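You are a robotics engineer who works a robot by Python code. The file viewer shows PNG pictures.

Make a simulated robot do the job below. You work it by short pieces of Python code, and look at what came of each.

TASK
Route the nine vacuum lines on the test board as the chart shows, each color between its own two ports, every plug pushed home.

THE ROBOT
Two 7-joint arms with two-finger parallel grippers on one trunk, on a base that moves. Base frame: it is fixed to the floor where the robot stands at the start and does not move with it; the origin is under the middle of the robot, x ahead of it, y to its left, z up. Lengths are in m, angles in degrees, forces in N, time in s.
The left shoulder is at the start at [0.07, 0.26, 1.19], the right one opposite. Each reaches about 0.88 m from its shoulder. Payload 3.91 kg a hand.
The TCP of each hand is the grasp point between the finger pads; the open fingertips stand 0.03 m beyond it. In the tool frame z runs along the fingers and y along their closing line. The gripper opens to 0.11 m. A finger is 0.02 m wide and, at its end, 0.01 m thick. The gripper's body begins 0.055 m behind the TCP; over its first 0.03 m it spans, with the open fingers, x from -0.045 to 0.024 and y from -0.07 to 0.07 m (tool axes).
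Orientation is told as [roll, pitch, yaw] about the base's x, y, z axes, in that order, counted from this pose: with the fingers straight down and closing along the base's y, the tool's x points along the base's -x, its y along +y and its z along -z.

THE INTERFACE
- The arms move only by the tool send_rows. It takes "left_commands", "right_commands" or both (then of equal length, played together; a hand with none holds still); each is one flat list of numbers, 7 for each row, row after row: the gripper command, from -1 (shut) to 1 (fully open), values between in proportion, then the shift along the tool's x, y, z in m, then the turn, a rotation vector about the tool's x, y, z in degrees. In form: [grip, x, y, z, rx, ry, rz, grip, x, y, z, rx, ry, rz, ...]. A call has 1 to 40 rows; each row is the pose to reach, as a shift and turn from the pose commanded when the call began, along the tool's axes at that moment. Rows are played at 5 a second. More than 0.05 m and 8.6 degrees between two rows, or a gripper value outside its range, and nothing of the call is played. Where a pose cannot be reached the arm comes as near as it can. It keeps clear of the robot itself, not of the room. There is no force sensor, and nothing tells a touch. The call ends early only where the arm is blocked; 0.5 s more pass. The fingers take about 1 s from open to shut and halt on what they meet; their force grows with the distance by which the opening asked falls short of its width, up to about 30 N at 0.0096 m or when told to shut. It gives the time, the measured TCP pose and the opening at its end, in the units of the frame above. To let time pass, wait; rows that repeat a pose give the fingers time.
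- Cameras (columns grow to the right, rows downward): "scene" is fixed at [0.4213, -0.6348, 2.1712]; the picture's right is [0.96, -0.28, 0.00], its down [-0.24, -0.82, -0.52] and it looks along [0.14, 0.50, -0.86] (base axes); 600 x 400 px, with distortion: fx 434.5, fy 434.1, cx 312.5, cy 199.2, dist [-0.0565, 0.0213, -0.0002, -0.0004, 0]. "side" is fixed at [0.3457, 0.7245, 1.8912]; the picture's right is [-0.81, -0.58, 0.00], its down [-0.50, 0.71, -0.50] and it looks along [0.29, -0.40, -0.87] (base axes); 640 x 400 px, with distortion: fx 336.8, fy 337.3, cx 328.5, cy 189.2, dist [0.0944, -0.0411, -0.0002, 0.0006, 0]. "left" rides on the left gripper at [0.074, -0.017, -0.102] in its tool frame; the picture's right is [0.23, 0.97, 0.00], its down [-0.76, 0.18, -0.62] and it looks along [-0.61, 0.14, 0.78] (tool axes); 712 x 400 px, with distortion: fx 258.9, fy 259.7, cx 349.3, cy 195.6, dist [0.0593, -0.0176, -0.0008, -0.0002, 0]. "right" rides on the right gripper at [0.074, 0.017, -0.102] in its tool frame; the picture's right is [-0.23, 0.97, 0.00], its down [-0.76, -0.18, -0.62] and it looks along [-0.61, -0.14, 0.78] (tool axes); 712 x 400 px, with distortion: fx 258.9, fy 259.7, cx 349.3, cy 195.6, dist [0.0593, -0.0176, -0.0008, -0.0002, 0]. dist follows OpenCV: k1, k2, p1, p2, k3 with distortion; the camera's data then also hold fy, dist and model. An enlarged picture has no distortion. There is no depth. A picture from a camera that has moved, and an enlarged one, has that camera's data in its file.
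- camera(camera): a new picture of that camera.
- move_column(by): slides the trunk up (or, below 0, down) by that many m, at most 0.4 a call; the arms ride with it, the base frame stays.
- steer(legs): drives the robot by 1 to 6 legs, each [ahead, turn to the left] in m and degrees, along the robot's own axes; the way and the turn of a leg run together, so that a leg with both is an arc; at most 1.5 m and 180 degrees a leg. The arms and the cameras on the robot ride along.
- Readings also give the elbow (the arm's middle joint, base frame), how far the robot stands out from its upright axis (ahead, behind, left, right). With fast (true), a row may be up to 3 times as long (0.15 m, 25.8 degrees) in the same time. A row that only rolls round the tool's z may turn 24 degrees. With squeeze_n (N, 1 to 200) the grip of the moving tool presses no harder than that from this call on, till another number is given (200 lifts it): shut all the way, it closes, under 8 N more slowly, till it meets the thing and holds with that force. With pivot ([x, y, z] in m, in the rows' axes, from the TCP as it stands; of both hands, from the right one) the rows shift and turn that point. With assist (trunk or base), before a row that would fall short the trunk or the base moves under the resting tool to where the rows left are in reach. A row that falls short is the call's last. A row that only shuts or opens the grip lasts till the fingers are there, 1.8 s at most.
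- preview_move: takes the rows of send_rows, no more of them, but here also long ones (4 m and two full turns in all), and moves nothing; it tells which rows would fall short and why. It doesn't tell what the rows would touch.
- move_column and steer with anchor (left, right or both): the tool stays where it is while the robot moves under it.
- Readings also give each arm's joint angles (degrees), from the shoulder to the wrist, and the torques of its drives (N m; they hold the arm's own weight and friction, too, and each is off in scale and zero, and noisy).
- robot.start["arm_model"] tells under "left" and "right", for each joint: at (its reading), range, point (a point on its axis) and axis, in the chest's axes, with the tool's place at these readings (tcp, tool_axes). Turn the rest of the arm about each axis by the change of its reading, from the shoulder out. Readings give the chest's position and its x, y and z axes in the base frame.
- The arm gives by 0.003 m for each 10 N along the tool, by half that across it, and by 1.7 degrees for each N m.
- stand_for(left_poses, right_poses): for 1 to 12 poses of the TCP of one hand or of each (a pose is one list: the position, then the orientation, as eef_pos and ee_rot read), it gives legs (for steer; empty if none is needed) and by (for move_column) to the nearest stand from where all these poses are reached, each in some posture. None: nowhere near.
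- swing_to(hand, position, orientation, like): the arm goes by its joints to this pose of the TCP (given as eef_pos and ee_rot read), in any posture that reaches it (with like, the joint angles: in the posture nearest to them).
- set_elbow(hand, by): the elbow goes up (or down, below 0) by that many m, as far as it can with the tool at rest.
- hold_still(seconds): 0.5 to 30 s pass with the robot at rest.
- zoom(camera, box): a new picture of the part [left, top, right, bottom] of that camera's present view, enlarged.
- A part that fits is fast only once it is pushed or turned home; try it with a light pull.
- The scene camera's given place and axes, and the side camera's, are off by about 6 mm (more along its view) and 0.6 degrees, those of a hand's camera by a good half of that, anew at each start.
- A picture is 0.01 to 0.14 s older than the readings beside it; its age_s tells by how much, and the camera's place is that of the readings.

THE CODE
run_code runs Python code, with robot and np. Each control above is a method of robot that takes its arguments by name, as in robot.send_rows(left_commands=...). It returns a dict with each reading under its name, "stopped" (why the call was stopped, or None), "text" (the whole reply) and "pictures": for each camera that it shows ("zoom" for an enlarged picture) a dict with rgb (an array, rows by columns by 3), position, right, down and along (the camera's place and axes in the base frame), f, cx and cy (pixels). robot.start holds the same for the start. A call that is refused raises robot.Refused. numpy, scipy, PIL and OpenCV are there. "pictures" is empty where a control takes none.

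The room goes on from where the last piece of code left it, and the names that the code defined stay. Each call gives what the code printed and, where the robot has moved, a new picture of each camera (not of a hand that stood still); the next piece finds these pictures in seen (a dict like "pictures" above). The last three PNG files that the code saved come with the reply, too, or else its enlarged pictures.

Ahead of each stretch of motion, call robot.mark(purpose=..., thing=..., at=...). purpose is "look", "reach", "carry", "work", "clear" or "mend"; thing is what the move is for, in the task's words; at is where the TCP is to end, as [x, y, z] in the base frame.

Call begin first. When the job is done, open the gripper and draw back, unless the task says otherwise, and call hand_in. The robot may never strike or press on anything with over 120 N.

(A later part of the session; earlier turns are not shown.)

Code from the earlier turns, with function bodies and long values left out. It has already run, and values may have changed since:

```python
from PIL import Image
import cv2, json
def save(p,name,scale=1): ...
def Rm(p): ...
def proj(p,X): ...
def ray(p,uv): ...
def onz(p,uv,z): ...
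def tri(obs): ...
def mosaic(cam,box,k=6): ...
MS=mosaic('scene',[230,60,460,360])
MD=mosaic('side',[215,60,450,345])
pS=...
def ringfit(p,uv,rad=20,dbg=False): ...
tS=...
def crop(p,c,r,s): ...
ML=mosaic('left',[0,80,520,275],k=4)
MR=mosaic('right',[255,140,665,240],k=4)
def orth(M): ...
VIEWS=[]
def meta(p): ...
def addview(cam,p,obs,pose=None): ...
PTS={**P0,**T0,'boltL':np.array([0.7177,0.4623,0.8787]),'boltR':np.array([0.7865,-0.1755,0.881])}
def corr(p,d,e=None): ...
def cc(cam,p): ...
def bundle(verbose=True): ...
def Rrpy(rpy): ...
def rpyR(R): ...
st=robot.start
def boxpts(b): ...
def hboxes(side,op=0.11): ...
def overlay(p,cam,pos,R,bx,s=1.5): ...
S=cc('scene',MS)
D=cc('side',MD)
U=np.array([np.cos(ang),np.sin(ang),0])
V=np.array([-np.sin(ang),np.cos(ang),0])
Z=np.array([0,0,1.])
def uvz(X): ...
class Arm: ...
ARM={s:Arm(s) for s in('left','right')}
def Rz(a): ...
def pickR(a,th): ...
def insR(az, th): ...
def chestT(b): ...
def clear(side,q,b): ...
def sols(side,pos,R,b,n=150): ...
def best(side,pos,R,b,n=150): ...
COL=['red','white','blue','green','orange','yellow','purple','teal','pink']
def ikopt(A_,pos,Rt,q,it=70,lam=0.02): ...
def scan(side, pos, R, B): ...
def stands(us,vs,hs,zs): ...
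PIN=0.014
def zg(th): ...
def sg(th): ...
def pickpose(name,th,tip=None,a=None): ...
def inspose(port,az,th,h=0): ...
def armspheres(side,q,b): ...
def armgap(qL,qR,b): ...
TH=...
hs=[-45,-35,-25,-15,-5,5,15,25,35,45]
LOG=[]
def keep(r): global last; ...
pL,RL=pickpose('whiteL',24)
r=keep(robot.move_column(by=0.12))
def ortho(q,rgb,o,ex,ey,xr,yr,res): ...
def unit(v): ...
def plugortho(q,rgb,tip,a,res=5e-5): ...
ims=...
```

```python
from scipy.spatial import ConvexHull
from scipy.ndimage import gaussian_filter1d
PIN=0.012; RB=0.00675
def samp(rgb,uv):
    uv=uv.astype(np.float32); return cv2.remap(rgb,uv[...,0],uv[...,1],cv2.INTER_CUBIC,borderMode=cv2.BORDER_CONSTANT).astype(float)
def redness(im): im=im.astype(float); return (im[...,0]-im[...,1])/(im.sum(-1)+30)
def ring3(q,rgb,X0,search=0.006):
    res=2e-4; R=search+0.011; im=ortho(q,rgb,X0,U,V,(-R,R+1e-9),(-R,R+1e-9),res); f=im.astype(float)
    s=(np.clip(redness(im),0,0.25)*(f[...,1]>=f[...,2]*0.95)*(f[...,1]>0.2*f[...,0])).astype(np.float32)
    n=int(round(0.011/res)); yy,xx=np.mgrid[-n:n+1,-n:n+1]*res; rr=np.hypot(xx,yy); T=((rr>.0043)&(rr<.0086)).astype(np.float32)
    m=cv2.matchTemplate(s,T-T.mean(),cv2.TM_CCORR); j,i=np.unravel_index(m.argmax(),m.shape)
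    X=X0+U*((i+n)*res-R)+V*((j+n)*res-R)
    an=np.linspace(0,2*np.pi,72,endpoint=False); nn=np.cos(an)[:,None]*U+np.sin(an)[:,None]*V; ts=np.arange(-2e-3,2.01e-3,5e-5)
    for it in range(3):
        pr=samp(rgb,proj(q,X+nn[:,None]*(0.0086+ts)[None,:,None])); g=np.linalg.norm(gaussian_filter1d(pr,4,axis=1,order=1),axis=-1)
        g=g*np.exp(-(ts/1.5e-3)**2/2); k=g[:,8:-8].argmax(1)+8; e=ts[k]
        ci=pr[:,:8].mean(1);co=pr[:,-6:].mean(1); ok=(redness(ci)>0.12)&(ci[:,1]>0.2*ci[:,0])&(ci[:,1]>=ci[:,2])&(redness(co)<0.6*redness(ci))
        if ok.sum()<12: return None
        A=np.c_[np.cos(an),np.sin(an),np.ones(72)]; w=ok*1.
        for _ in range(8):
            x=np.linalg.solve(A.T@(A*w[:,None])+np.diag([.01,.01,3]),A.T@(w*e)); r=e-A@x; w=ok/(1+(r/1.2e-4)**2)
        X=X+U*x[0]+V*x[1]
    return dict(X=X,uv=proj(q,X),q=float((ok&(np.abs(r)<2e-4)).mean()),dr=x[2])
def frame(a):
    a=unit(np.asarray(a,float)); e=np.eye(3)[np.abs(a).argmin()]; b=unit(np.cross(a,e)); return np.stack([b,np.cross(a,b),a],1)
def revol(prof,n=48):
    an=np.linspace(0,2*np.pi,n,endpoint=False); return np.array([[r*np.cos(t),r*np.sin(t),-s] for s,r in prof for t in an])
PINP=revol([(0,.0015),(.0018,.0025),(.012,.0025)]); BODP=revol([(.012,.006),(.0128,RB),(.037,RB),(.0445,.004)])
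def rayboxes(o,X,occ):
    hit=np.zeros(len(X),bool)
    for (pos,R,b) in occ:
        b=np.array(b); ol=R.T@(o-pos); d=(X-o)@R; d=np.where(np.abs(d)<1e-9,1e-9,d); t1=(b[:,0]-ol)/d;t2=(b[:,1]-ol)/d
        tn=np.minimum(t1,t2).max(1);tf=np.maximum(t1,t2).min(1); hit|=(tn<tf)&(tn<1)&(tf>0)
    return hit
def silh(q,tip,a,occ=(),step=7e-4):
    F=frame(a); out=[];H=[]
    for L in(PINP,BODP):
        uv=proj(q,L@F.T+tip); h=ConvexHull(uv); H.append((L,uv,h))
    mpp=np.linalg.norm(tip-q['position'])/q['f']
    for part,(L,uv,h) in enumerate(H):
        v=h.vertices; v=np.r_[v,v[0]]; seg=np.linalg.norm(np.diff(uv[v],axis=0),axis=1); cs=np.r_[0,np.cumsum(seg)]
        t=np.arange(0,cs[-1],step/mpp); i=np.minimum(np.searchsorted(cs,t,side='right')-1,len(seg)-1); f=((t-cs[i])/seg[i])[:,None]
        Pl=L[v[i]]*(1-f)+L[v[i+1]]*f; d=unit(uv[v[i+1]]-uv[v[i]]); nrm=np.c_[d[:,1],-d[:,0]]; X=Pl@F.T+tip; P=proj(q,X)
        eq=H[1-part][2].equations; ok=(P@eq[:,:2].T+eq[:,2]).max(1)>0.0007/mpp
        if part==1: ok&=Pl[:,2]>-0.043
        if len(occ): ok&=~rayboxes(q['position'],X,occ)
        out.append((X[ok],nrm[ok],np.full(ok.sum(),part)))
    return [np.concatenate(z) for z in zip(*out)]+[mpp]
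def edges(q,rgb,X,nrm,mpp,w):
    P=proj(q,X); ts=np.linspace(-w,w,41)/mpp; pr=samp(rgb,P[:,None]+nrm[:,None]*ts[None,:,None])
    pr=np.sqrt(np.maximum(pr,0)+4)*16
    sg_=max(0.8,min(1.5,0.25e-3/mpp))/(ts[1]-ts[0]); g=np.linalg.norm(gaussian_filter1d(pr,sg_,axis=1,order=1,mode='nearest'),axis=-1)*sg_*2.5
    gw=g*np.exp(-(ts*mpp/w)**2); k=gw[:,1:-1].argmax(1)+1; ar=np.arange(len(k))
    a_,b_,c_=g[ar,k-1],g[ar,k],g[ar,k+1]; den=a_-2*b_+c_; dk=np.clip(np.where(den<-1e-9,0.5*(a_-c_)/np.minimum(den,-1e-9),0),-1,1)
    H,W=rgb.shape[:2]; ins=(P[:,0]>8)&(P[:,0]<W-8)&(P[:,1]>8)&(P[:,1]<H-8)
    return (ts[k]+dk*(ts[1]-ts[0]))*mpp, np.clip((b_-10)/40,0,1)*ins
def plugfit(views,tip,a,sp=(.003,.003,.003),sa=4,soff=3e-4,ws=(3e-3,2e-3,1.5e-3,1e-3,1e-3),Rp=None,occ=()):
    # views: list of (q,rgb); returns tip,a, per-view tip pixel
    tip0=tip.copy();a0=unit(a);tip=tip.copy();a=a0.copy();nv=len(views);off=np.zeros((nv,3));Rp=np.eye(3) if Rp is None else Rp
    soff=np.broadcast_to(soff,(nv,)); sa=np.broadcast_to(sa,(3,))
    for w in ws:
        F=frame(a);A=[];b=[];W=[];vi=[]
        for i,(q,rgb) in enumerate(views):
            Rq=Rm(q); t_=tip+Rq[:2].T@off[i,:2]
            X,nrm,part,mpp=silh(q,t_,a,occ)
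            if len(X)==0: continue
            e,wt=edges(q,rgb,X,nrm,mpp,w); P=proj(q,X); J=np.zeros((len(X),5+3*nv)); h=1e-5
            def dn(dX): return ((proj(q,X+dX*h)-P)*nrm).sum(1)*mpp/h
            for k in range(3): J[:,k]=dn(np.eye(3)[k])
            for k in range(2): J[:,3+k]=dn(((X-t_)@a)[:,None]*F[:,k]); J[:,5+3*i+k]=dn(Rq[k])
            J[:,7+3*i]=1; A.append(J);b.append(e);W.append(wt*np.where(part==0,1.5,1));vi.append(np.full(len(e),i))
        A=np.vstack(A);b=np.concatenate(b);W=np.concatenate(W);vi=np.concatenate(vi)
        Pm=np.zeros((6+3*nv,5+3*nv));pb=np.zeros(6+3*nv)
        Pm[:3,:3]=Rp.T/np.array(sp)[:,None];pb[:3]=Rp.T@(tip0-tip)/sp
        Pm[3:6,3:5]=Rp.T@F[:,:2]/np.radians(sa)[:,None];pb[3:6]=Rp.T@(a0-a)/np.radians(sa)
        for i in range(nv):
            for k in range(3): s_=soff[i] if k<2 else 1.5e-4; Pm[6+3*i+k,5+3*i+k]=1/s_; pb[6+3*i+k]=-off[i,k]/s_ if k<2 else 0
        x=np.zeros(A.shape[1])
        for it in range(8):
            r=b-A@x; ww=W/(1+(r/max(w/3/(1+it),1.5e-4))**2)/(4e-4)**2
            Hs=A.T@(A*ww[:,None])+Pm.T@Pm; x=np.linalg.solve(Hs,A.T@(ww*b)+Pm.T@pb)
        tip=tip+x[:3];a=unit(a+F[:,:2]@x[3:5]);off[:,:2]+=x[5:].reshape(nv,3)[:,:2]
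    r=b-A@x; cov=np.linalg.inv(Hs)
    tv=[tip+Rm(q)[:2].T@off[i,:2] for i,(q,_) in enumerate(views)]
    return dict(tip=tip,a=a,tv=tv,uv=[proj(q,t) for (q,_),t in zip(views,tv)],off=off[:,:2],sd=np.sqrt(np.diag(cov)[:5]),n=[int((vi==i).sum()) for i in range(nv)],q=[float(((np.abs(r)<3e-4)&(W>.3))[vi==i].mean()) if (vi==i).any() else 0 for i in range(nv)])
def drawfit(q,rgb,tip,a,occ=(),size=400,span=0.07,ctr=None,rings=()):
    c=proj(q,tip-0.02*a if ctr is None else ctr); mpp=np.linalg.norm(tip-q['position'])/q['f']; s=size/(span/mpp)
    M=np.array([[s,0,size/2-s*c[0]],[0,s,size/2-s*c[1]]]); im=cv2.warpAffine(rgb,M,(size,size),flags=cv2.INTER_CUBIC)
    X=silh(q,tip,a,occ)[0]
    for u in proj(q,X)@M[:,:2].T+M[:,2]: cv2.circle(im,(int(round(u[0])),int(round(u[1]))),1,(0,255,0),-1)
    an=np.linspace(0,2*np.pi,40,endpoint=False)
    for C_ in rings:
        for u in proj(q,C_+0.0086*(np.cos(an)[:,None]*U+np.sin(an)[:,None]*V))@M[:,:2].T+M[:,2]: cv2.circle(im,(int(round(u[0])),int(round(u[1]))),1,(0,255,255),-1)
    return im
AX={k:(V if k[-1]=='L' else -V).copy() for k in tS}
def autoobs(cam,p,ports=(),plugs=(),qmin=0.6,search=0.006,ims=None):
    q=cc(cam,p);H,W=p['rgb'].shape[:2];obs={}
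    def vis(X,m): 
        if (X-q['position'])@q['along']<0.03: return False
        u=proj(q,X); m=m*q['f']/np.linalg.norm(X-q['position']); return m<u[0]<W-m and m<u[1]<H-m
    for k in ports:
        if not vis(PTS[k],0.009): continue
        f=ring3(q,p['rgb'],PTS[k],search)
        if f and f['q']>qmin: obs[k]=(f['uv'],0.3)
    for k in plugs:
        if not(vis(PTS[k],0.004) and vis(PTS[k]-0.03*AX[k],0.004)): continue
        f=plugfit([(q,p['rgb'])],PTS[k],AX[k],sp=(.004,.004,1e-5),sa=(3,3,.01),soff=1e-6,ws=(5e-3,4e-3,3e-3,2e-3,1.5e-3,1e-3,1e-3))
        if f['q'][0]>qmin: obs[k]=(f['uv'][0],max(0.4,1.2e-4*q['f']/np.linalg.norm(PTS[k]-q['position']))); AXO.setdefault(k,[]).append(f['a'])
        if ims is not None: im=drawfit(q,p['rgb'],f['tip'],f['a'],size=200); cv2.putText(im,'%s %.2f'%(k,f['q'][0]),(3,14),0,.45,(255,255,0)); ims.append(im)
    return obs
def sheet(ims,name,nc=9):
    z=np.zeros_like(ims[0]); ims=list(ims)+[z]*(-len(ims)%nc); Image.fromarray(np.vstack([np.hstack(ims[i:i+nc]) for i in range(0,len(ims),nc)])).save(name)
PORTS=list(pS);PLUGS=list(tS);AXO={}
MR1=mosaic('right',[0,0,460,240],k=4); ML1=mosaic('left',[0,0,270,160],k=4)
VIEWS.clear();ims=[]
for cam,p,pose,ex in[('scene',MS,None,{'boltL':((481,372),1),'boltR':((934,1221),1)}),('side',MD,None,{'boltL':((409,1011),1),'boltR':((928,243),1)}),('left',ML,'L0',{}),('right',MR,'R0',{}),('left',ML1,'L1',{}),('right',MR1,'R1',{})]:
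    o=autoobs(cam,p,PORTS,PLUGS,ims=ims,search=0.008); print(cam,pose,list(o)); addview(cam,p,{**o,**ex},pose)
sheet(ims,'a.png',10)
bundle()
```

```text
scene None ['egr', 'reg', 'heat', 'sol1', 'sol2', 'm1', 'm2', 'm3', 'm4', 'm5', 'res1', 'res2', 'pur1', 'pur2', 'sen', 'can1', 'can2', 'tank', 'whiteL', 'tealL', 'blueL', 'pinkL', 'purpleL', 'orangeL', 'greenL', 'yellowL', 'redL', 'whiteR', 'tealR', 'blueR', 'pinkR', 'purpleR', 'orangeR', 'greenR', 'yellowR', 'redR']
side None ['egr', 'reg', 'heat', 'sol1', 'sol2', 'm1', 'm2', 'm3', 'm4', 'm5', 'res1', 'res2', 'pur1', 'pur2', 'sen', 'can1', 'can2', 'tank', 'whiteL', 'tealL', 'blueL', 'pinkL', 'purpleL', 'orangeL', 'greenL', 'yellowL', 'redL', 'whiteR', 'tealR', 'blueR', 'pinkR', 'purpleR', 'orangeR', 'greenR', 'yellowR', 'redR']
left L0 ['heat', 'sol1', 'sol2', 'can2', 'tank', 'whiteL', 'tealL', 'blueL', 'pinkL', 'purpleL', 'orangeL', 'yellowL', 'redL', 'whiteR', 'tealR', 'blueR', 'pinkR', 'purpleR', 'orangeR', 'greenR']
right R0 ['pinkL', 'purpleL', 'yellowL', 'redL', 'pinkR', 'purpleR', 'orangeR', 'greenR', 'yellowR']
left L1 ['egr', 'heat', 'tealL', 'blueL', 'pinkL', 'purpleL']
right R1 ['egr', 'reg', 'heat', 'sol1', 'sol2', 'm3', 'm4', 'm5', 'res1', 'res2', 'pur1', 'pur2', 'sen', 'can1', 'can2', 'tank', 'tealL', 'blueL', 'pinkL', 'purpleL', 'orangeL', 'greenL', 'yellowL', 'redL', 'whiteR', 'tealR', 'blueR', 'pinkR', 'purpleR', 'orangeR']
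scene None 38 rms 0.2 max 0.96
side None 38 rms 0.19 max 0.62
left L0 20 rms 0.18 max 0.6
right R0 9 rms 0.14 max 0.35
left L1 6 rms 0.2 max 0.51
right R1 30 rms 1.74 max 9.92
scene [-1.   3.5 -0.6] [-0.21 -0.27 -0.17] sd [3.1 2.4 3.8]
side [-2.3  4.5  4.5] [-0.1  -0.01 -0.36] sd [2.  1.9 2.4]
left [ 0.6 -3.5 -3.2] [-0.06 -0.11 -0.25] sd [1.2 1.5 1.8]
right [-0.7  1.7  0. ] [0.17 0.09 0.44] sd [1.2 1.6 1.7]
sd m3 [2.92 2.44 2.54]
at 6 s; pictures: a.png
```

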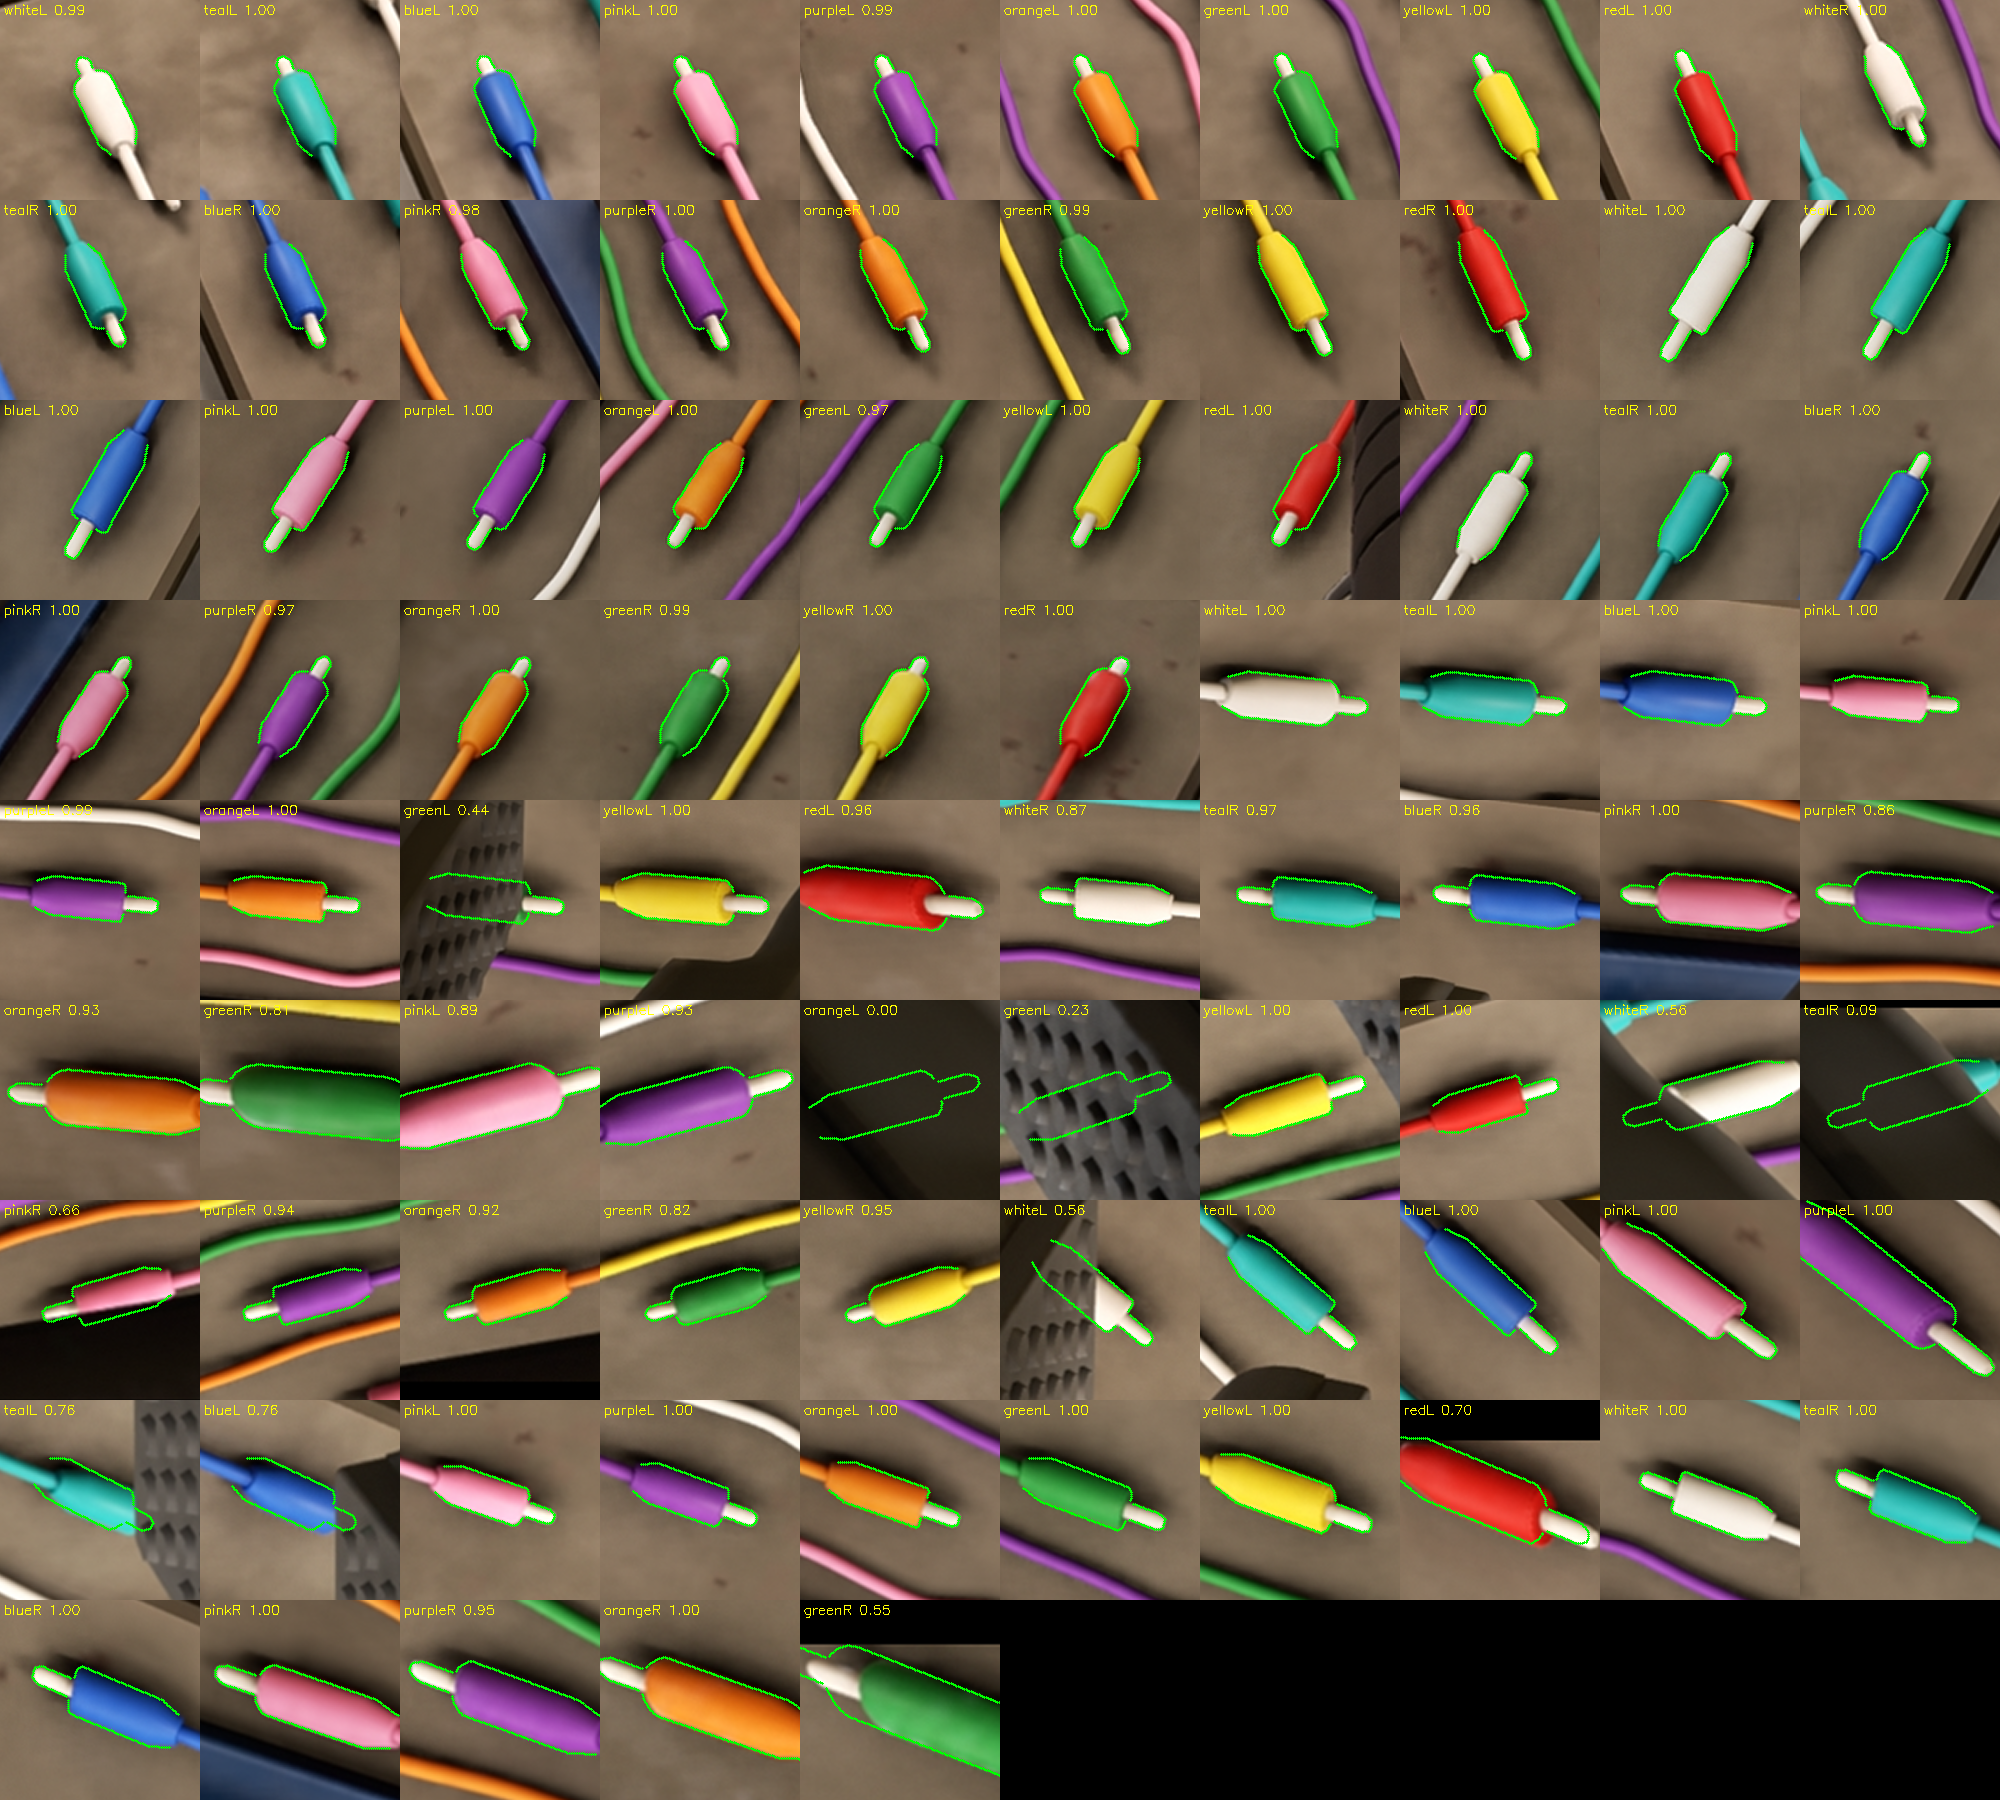

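```python
for k in('tealL','blueL','redL'): VIEWS[5]['obs'].pop(k)
VIEWS[3]['obs'].pop('pinkR')
bundle()
for k in PLUGS:
    a=np.array(AXO[k]); AX[k]=unit(np.median(a,0)*[1,1,0])
print({k:round(float(np.degrees(np.arctan2(AX[k]@U,abs(AX[k]@V)))),1) for k in PLUGS})
ZT=np.mean([PTS[k][2] for k in PLUGS])-RB; print(ZT,PTS['whiteL'],PTS['whiteR'])
def curb(r=None):
    r=r or last; c=r['chest position']; ax=r['chest axes'][0]; return np.array([c[0],c[1],np.degrees(np.arctan2(ax[1],ax[0])),c[2]])
def curq(s): return np.radians(last[s+'_joint angles'])
def meas(s,r=None): r=r or last; return np.array(r[s+'_eef_pos']),Rrpy(r[s+'_ee_rot'])
b=curb(); PRE={}
for s,n,th in[('left','whiteL',24),('right','whiteR',25)]:
    p,R=pickpose(n,th,a=AX[n]); m0,q0=scan(s,p,R,[b]); p=p+0.08*Z; m,q=scan(s,p,R,[b]); PRE[s]=(p,R,q[0]); print(s,m0,np.degrees(q0[0]).round(0),m,np.degrees(q[0]).round(0),p.round(3),rpyR(R).round(1))
    o,Rb=chestT(b)
    for f in np.linspace(0,1,7):
        qq=curq(s)*(1-f)+q[0]*f; pp,_,P,_=ARM[s].fk(qq); print('   ',(Rb@pp+o).round(2),'elbow',(Rb@P[3]+o).round(2),'wrist',(Rb@P[5]+o).round(2))
print(armgap(PRE['left'][2],PRE['right'][2],b))
```

```text
scene None 38 rms 0.18 max 0.8
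side None 38 rms 0.17 max 0.52
left L0 20 rms 0.13 max 0.38
right R0 8 rms 0.09 max 0.18
left L1 6 rms 0.21 max 0.45
right R1 27 rms 0.1 max 0.29
scene [ 1.6  2.7 -2.7] [-0.26 -0.31 -0.13] sd [3.  2.3 3.8]
side [-2.2  4.3  4.3] [-0.05 -0.04 -0.34] sd [2.  1.8 2.4]
left [-0.1 -2.9 -3.1] [-0.07 -0.14 -0.23] sd [1.2 1.5 1.8]
right [-0.9  1.4  0.4] [0.1  0.04 0.42] sd [1.2 1.6 1.7]
sd m3 [2.91 2.43 2.53]
{'whiteL': 0.1, 'tealL': 0.4, 'blueL': 0.2, 'pinkL': 0.4, 'purpleL': 0.4, 'orangeL': 0.2, 'greenL': 0.2, 'yellowL': -1.3, 'redL': 0.5, 'whiteR': -0.0, 'tealR': 0.1, 'blueR': 0.1, 'pinkR': 0.1, 'purpleR': -0.1, 'orangeR': 0.3, 'greenR': 0.3, 'yellowR': 1.6, 'redR': 0.1}
0.8547881932245411 [0.56382539 0.73443001 0.86103633] [0.61338727 0.29044683 0.8613562 ]
left [16.34478666] [  84.   -2. -130.   51.  -64.   -3. -156.] [16.11854761] [  95.    0. -130.   63.  -68.    1. -150.] [0.568 0.697 0.967] [  0.  -24.   96.4]
    [0.26 0.67 1.32] elbow [0.02 0.58 1.62] wrist [0.26 0.67 1.51]
    [0.15 0.78 1.28] elbow [-0.13  0.61  1.51] wrist [0.08 0.79 1.45]
    [0.12 0.81 1.12] elbow [-0.17  0.65  1.36] wrist [0.02 0.84 1.28]
    [0.23 0.76 0.96] elbow [-0.09  0.7   1.22] wrist [0.13 0.83 1.11]
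    [0.36 0.67 0.88] elbow [0.08 0.72 1.18] wrist [0.31 0.77 1.04]
    [0.47 0.64 0.87] elbow [0.25 0.69 1.22] wrist [0.47 0.69 1.06]
    [0.57 0.7  0.97] elbow [0.37 0.6  1.32] wrist [0.58 0.62 1.14]
right [14.5740868] [  89.   -5. -132.   83.  -69.   18.  -58.] [16.03687666] [ 101.   -4. -131.   93.  -68.   25.  -54.] [0.609 0.328 0.967] [  0.  -25.  -83.5]
    [0.44 0.33 1.35] elbow [0.62 0.15 1.59] wrist [0.44 0.33 1.54]
    [0.47 0.35 1.3 ] elbow [0.63 0.17 1.56] wrist [0.48 0.37 1.49]
    [0.5  0.37 1.24] elbow [0.64 0.2  1.52] wrist [0.51 0.4  1.42]
    [0.53 0.38 1.17] elbow [0.65 0.22 1.48] wrist [0.54 0.42 1.35]
    [0.56 0.37 1.1 ] elbow [0.66 0.24 1.44] wrist [0.56 0.43 1.28]
    [0.58 0.36 1.03] elbow [0.67 0.25 1.4 ] wrist [0.58 0.42 1.21]
    [0.61 0.33 0.97] elbow [0.67 0.26 1.36] wrist [0.6  0.41 1.14]
0.045700488973089703
at 6 s; pictures: none, as the robot has not moved
```

```python
for s,n,th in[('left','whiteL',24),('right','whiteR',25)]:
    p,R=pickpose(n,th,a=AX[n]); p=p+(0.17 if s=='left' else 0.13)*Z; m,q=scan(s,p,R,[curb()])
    robot.mark(purpose='reach',thing='white vacuum line',at=p.round(3).tolist())
    r=keep(robot.swing_to(hand=s,position=p.tolist(),orientation=rpyR(R).tolist(),like=np.degrees(q[0]).tolist())); PRE[s]=(p,R)
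    print(p.round(4),rpyR(R).round(2),np.degrees(q[0]).round(0))
print(r['text'])
```

```text
[0.568  0.6969 1.0572] [  0.   -24.    96.36] [ 107.    1. -132.   70.  -69.    9. -148.]
[0.6091 0.3284 1.0175] [  0.  -25.  -83.5] [ 108.   -4. -130.   98.  -67.   30.  -52.]
t: 14.5
left_eef_pos: [0.5681, 0.696, 1.0571]
left_ee_rot: [0.0, -24.1, 96.3]
left_opening: 0.1099
left_joint angles: [106.3, 0.9, -131.6, 70.2, -69.4, 8.5, -147.8]
left_joint torques: [32.09, -0.12, 3.76, -6.03, -0.71, -0.2, -0.04]
left_elbow: [0.3635, 0.5965, 1.399]
right_eef_pos: [0.6101, 0.3297, 1.0178]
right_ee_rot: [0.0, -25.2, -83.7]
right_opening: 0.11
right_joint angles: [107.1, -3.4, -129.0, 97.0, -68.8, 29.2, -52.9]
right_joint torques: [21.29, 2.35, 5.07, -1.7, -0.67, 0.37, -0.04]
right_elbow: [0.6651, 0.2548, 1.4045]
trunk travel left (down, up): [-0.82, 0.12]
robot x, y, heading: [0.2001, 0.1228, 41.6]
stands out: [0.723, 0.284, 0.331, 0.325]
chest position: [0.1987, 0.1244, 1.3118]
chest axes: [[0.7465, 0.6654, -0.0002], [-0.6654, 0.7465, 0.0001], [0.0002, 0.0001, 1.0]]
at 15 s; pictures: scene, right, left, side
```

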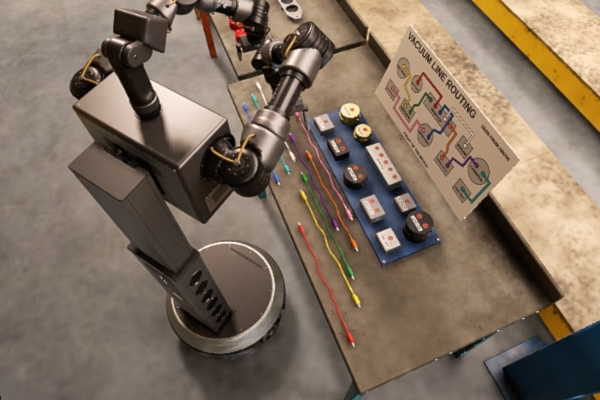

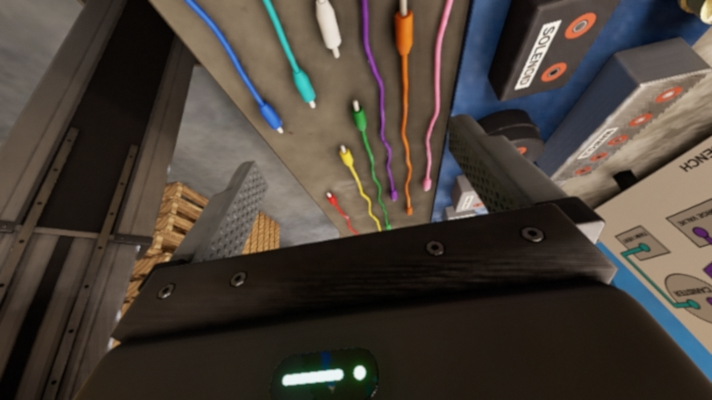

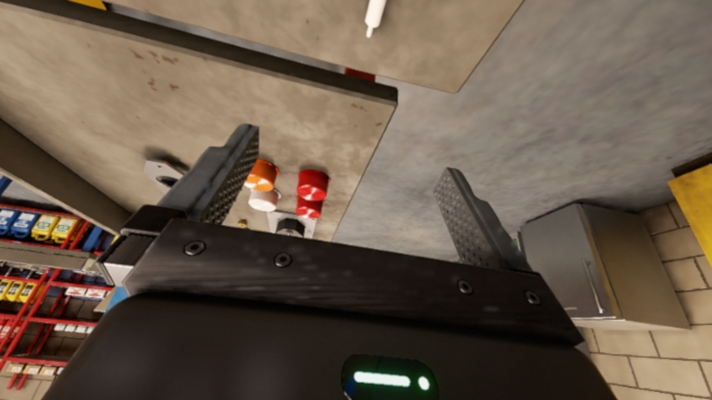

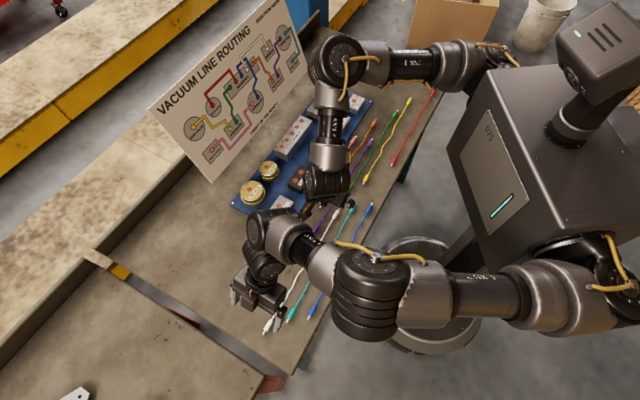

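```python
def rawcam(cam): return robot.camera(camera=cam)['pictures'][cam]
SIZE=dict(scene=(600,400),side=(640,400),left=(712,400),right=(712,400))
def zoomat(cam,X,k=6,base=None):
    base=base or rawcam(cam); W,H=SIZE[cam]; w,h=W/k,H/k; u=proj(cc(cam,base),X)
    l=float(np.clip(u[0]-w/2,0,W-w));t=float(np.clip(u[1]-h/2,0,H-h))
    return robot.zoom(camera=cam,box=[l,t,l+w,t+h])['pictures']['zoom']
def inview(cam,base,X,m=6):
    q=cc(cam,base); d=(X-q['position'])@Rm(q).T
    if d[2]<0.03 or np.hypot(d[0],d[1])/d[2]>1.7: return False
    u=proj(q,X);W,H=SIZE[cam]; return m<u[0]<W-m and m<u[1]<H-m
def handocc(s,r=None,op=None,m=0.001):
    r=r or last; p,R=meas(s,r); h=(r[s+'_opening'] if op is None else op)/2; sg_=-1 if s=='left' else 1
    B=[[(-.01-m,.01+m),(h-m*.5,h+.01+m),(0,.03+m)],[(-.01-m,.01+m),(-h-.01-m,-h+m*.5),(0,.03+m)],[(-.01-m,.01+m),(h-m*.5,h+.015+m),(-.04,0.005)],[(-.01-m,.01+m),(-h-.015-m,-h+m*.5),(-.04,0.005)],
       [(-.014,.014),(h-m,h+.017),(-.055,-.035)],[(-.014,.014),(-h-.017,-h+m),(-.055,-.035)],[(-.025,.025),(-.053,.053),(-.125,-.054)],[(-.046,-.024),(-.021,.021),(-.112,-.067)]]
    return [(p,R,b) for b in B]
NPOSE=[2]
def addhand(cam,ports,plugs,k=3.5,ims=None,search=0.008):
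    base=rawcam(cam); q=cc(cam,base); occ=handocc('left')+handocc('right'); pose='%s%d'%(cam[0].upper(),NPOSE[0]); NPOSE[0]+=1
    todo=[n for n in list(ports)+list(plugs) if inview(cam,base,PTS[n]) and not rayboxes(q['position'],PTS[n][None],occ)[0]]; got=[]
    while todo:
        n=todo[0]; X=PTS[n]-(0.02*AX[n] if n in AX else 0); p=zoomat(cam,X,k,base)
        o=autoobs(cam,p,[x for x in todo if x in ports],[x for x in todo if x in plugs],qmin=0.8,search=search,ims=ims)
        if o: addview(cam,p,o,pose); got+=list(o)
        todo=[x for x in todo[1:] if x not in o]
    print(cam,pose,got)
ims=[]
addhand('left',PORTS,PLUGS,ims=ims);addhand('right',PORTS,PLUGS,ims=ims)
sheet(ims,'a.png',8)
bundle()
ZT=np.mean([PTS[k][2] for k in PLUGS])-RB; print(ZT,PTS['whiteL'],PTS['whiteR'])
```

```text
left L2 []
right R3 ['sol1', 'sol2', 'm5', 'pinkR', 'greenL', 'yellowL', 'tealR', 'blueR', 'redL', 'whiteR', 'orangeR']
scene None 38 rms 0.19 max 0.82
side None 38 rms 0.18 max 0.5
left L0 20 rms 0.15 max 0.41
right R0 8 rms 0.1 max 0.23
left L1 6 rms 0.2 max 0.5
right R1 27 rms 0.11 max 0.28
right R3 2 rms 0.09 max 0.15
right R3 1 rms 0.08 max 0.08
right R3 1 rms 0.09 max 0.11
right R3 4 rms 0.21 max 0.37
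right R3 1 rms 0.52 max 0.54
right R3 1 rms 0.29 max 0.32
right R3 1 rms 0.23 max 0.29
scene [-2.3  0.8  2.7] [-0.24 -0.31 -0.15] sd [2.1 1.9 2.2]
side [1.6 4.3 6.4] [-0.04 -0.07 -0.34] sd [1.  1.2 2.2]
left [-0.3 -3.7 -5.7] [-0.08 -0.12 -0.24] sd [0.7 1.4 1.4]
right [ 0.  -0.1 -1.5] [ 0.02 -0.02  0.44] sd [0.5 1.4 1.3]
sd m3 [0.81 0.89 1.91]
0.8593198983541536 [0.56044208 0.73154242 0.86561154] [0.60981091 0.2903862  0.86571128]
at 15 s; pictures: a.png
```

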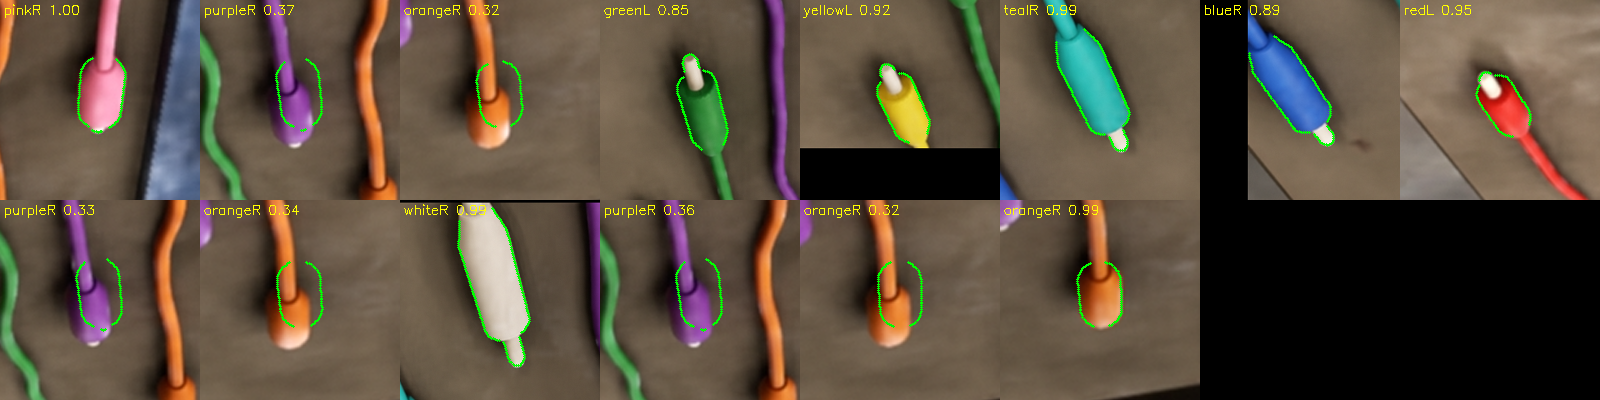

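```python
def toolcam(s,p,r=None):
    # camera of picture p expressed in the tool frame (nominal), using readings
    pos,R=meas(s,r); q=dict(p); q['position']=R.T@(np.array(p['position'])-pos)
    for k in('right','down','along'): q[k]=R.T@np.array(p[k])
    return q
NOM={s:[] for s in ARM}
for s in ARM:
    for r_,p in[(st,st['pictures'][s]),(LOG[1],dict(left=ML1,right=MR1)[s]),(last,rawcam(s))]:
        q=toolcam(s,p,r_); NOM[s].append(np.r_[q['position'],q['right'],q['down'],q['along']])
    print(np.round(NOM[s],4))
FZ={};ims=[]
for s in ARM:
    pos,R=meas(s);h=last[s+'_opening']/2
    for sy in(-1,1):
        X=pos+R@[0,sy*h,0.022]; p=zoomat(s,X,6); FZ[s,sy]=p; q=cc(s,p); im=np.clip(255*(p['rgb']/255.)**0.6,0,255).astype(np.uint8).copy()
        pts=proj(q,np.array([[.01,sy*h,0],[.01,sy*h,.03],[-.01,sy*h,.03],[-.01,sy*h,0]])@R.T+pos)
        cv2.polylines(im,[np.round(pts).astype(np.int32)],False,(0,255,0),1,cv2.LINE_AA); ims.append(im); print(s,sy,pts.round(1).tolist())
sheet(ims,'a.png',2)
```

```text
[[ 0.0738 -0.019  -0.1017  0.2272  0.9738 -0.0012 -0.7602  0.1766 -0.6252
  -0.6087  0.143   0.7805]
 [ 0.074  -0.0191 -0.1011  0.2281  0.9737  0.0018 -0.7595  0.179  -0.6255
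  -0.6092  0.1414  0.7803]
 [ 0.0743 -0.0173 -0.1004  0.227   0.9739  0.0016 -0.762   0.1787 -0.6224
  -0.6064  0.14    0.7826]]
[[ 0.0741  0.0174 -0.1006 -0.2277  0.9737  0.0011 -0.7631 -0.1778 -0.6214
  -0.6049 -0.1423  0.7834]
 [ 0.0728  0.0171 -0.1013 -0.2289  0.9735 -0.0012 -0.7623 -0.1799 -0.6218
  -0.6054 -0.1414  0.7832]
 [ 0.073   0.0163 -0.1021 -0.2254  0.9742  0.0012 -0.7628 -0.1757 -0.6224
  -0.6061 -0.1412  0.7828]]
left -1 [[266.0, 229.7], [378.2, 61.1], [375.6, 245.7], [273.4, 431.8]]
left 1 [[479.1, 265.3], [382.5, 74.2], [299.9, 225.2], [375.2, 424.6]]
right -1 [[228.3, 256.2], [328.4, 71.4], [412.9, 229.9], [335.3, 425.2]]
right 1 [[454.0, 215.9], [332.4, 57.4], [333.1, 253.0], [443.2, 432.6]]
at 15 s; pictures: a.png
```

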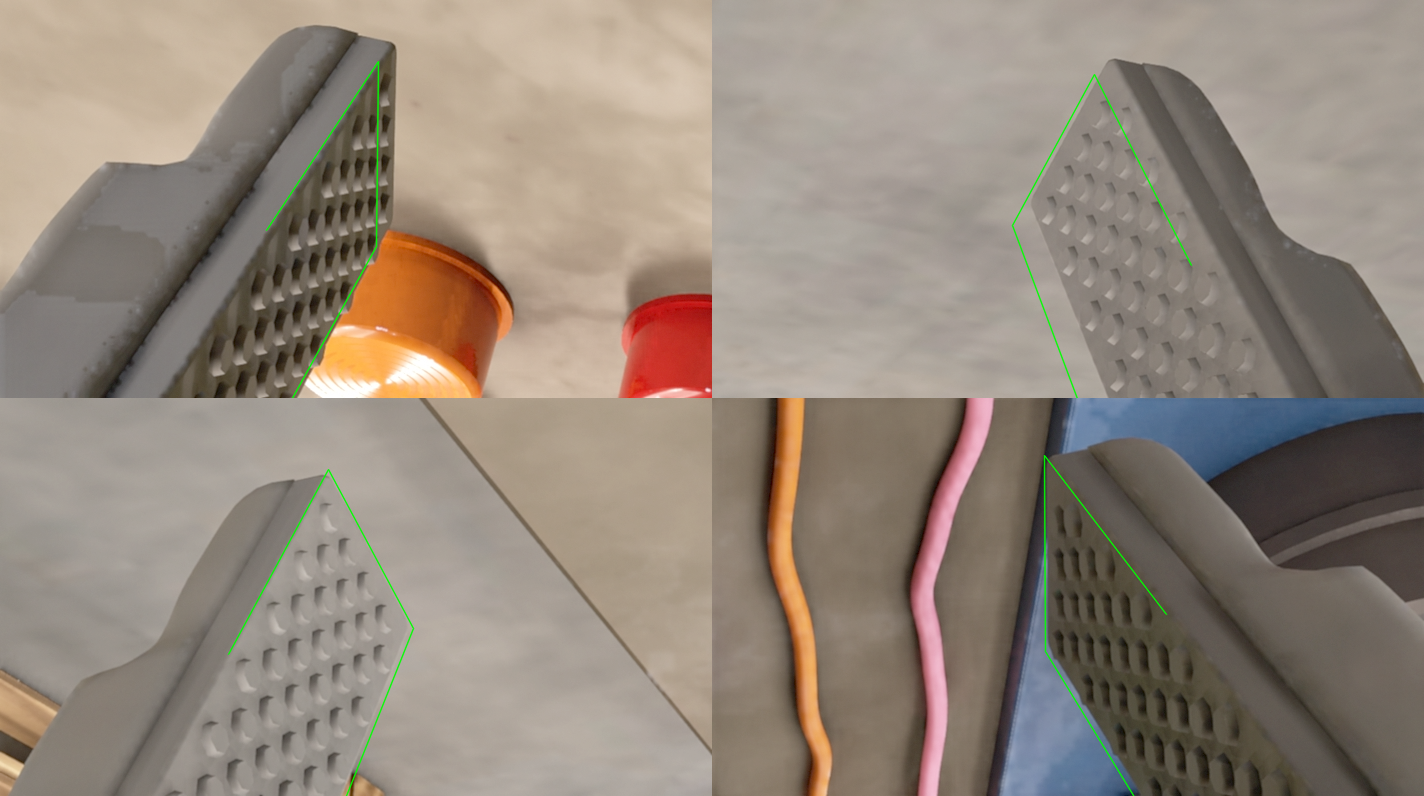

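```python
SZ={};ims=[]
for s,uvs in[('left',[(195,248),(283,260),(465,287),(533,298)]),('right',[(166,291),(238,279),(435,248),(532,234)])]:
    for i,(u,v) in enumerate(uvs):
        p=robot.zoom(camera=s,box=[u-59,v-33,u+59,v+33])['pictures']['zoom']; SZ[s,i]=p
        im=np.clip(255*(p['rgb']/255.)**0.5,0,255).astype(np.uint8)[99:299,256:456]; ims.append(cv2.resize(im,None,fx=2,fy=2,interpolation=cv2.INTER_CUBIC))
sheet(ims,'a.png',4)
ims=[]
for (s,sy),cs in {('left',-1):[(395,42),(392,226)],('left',1):[(398,57),(319,206)],('right',-1):[(326,76),(408,227)],('right',1):[(334,58),(334,250)]}.items():
    for c in cs:
        im=crop(FZ[s,sy],c,40,5).astype(float); im=((im-im.min())/(im.max()-im.min())*255).astype(np.uint8); cv2.drawMarker(im,(202,202),(0,255,0),cv2.MARKER_CROSS,14,1); ims.append(im)
sheet(ims,'b.png',4)
```

```text
at 15 s; pictures: a.png, b.png
```

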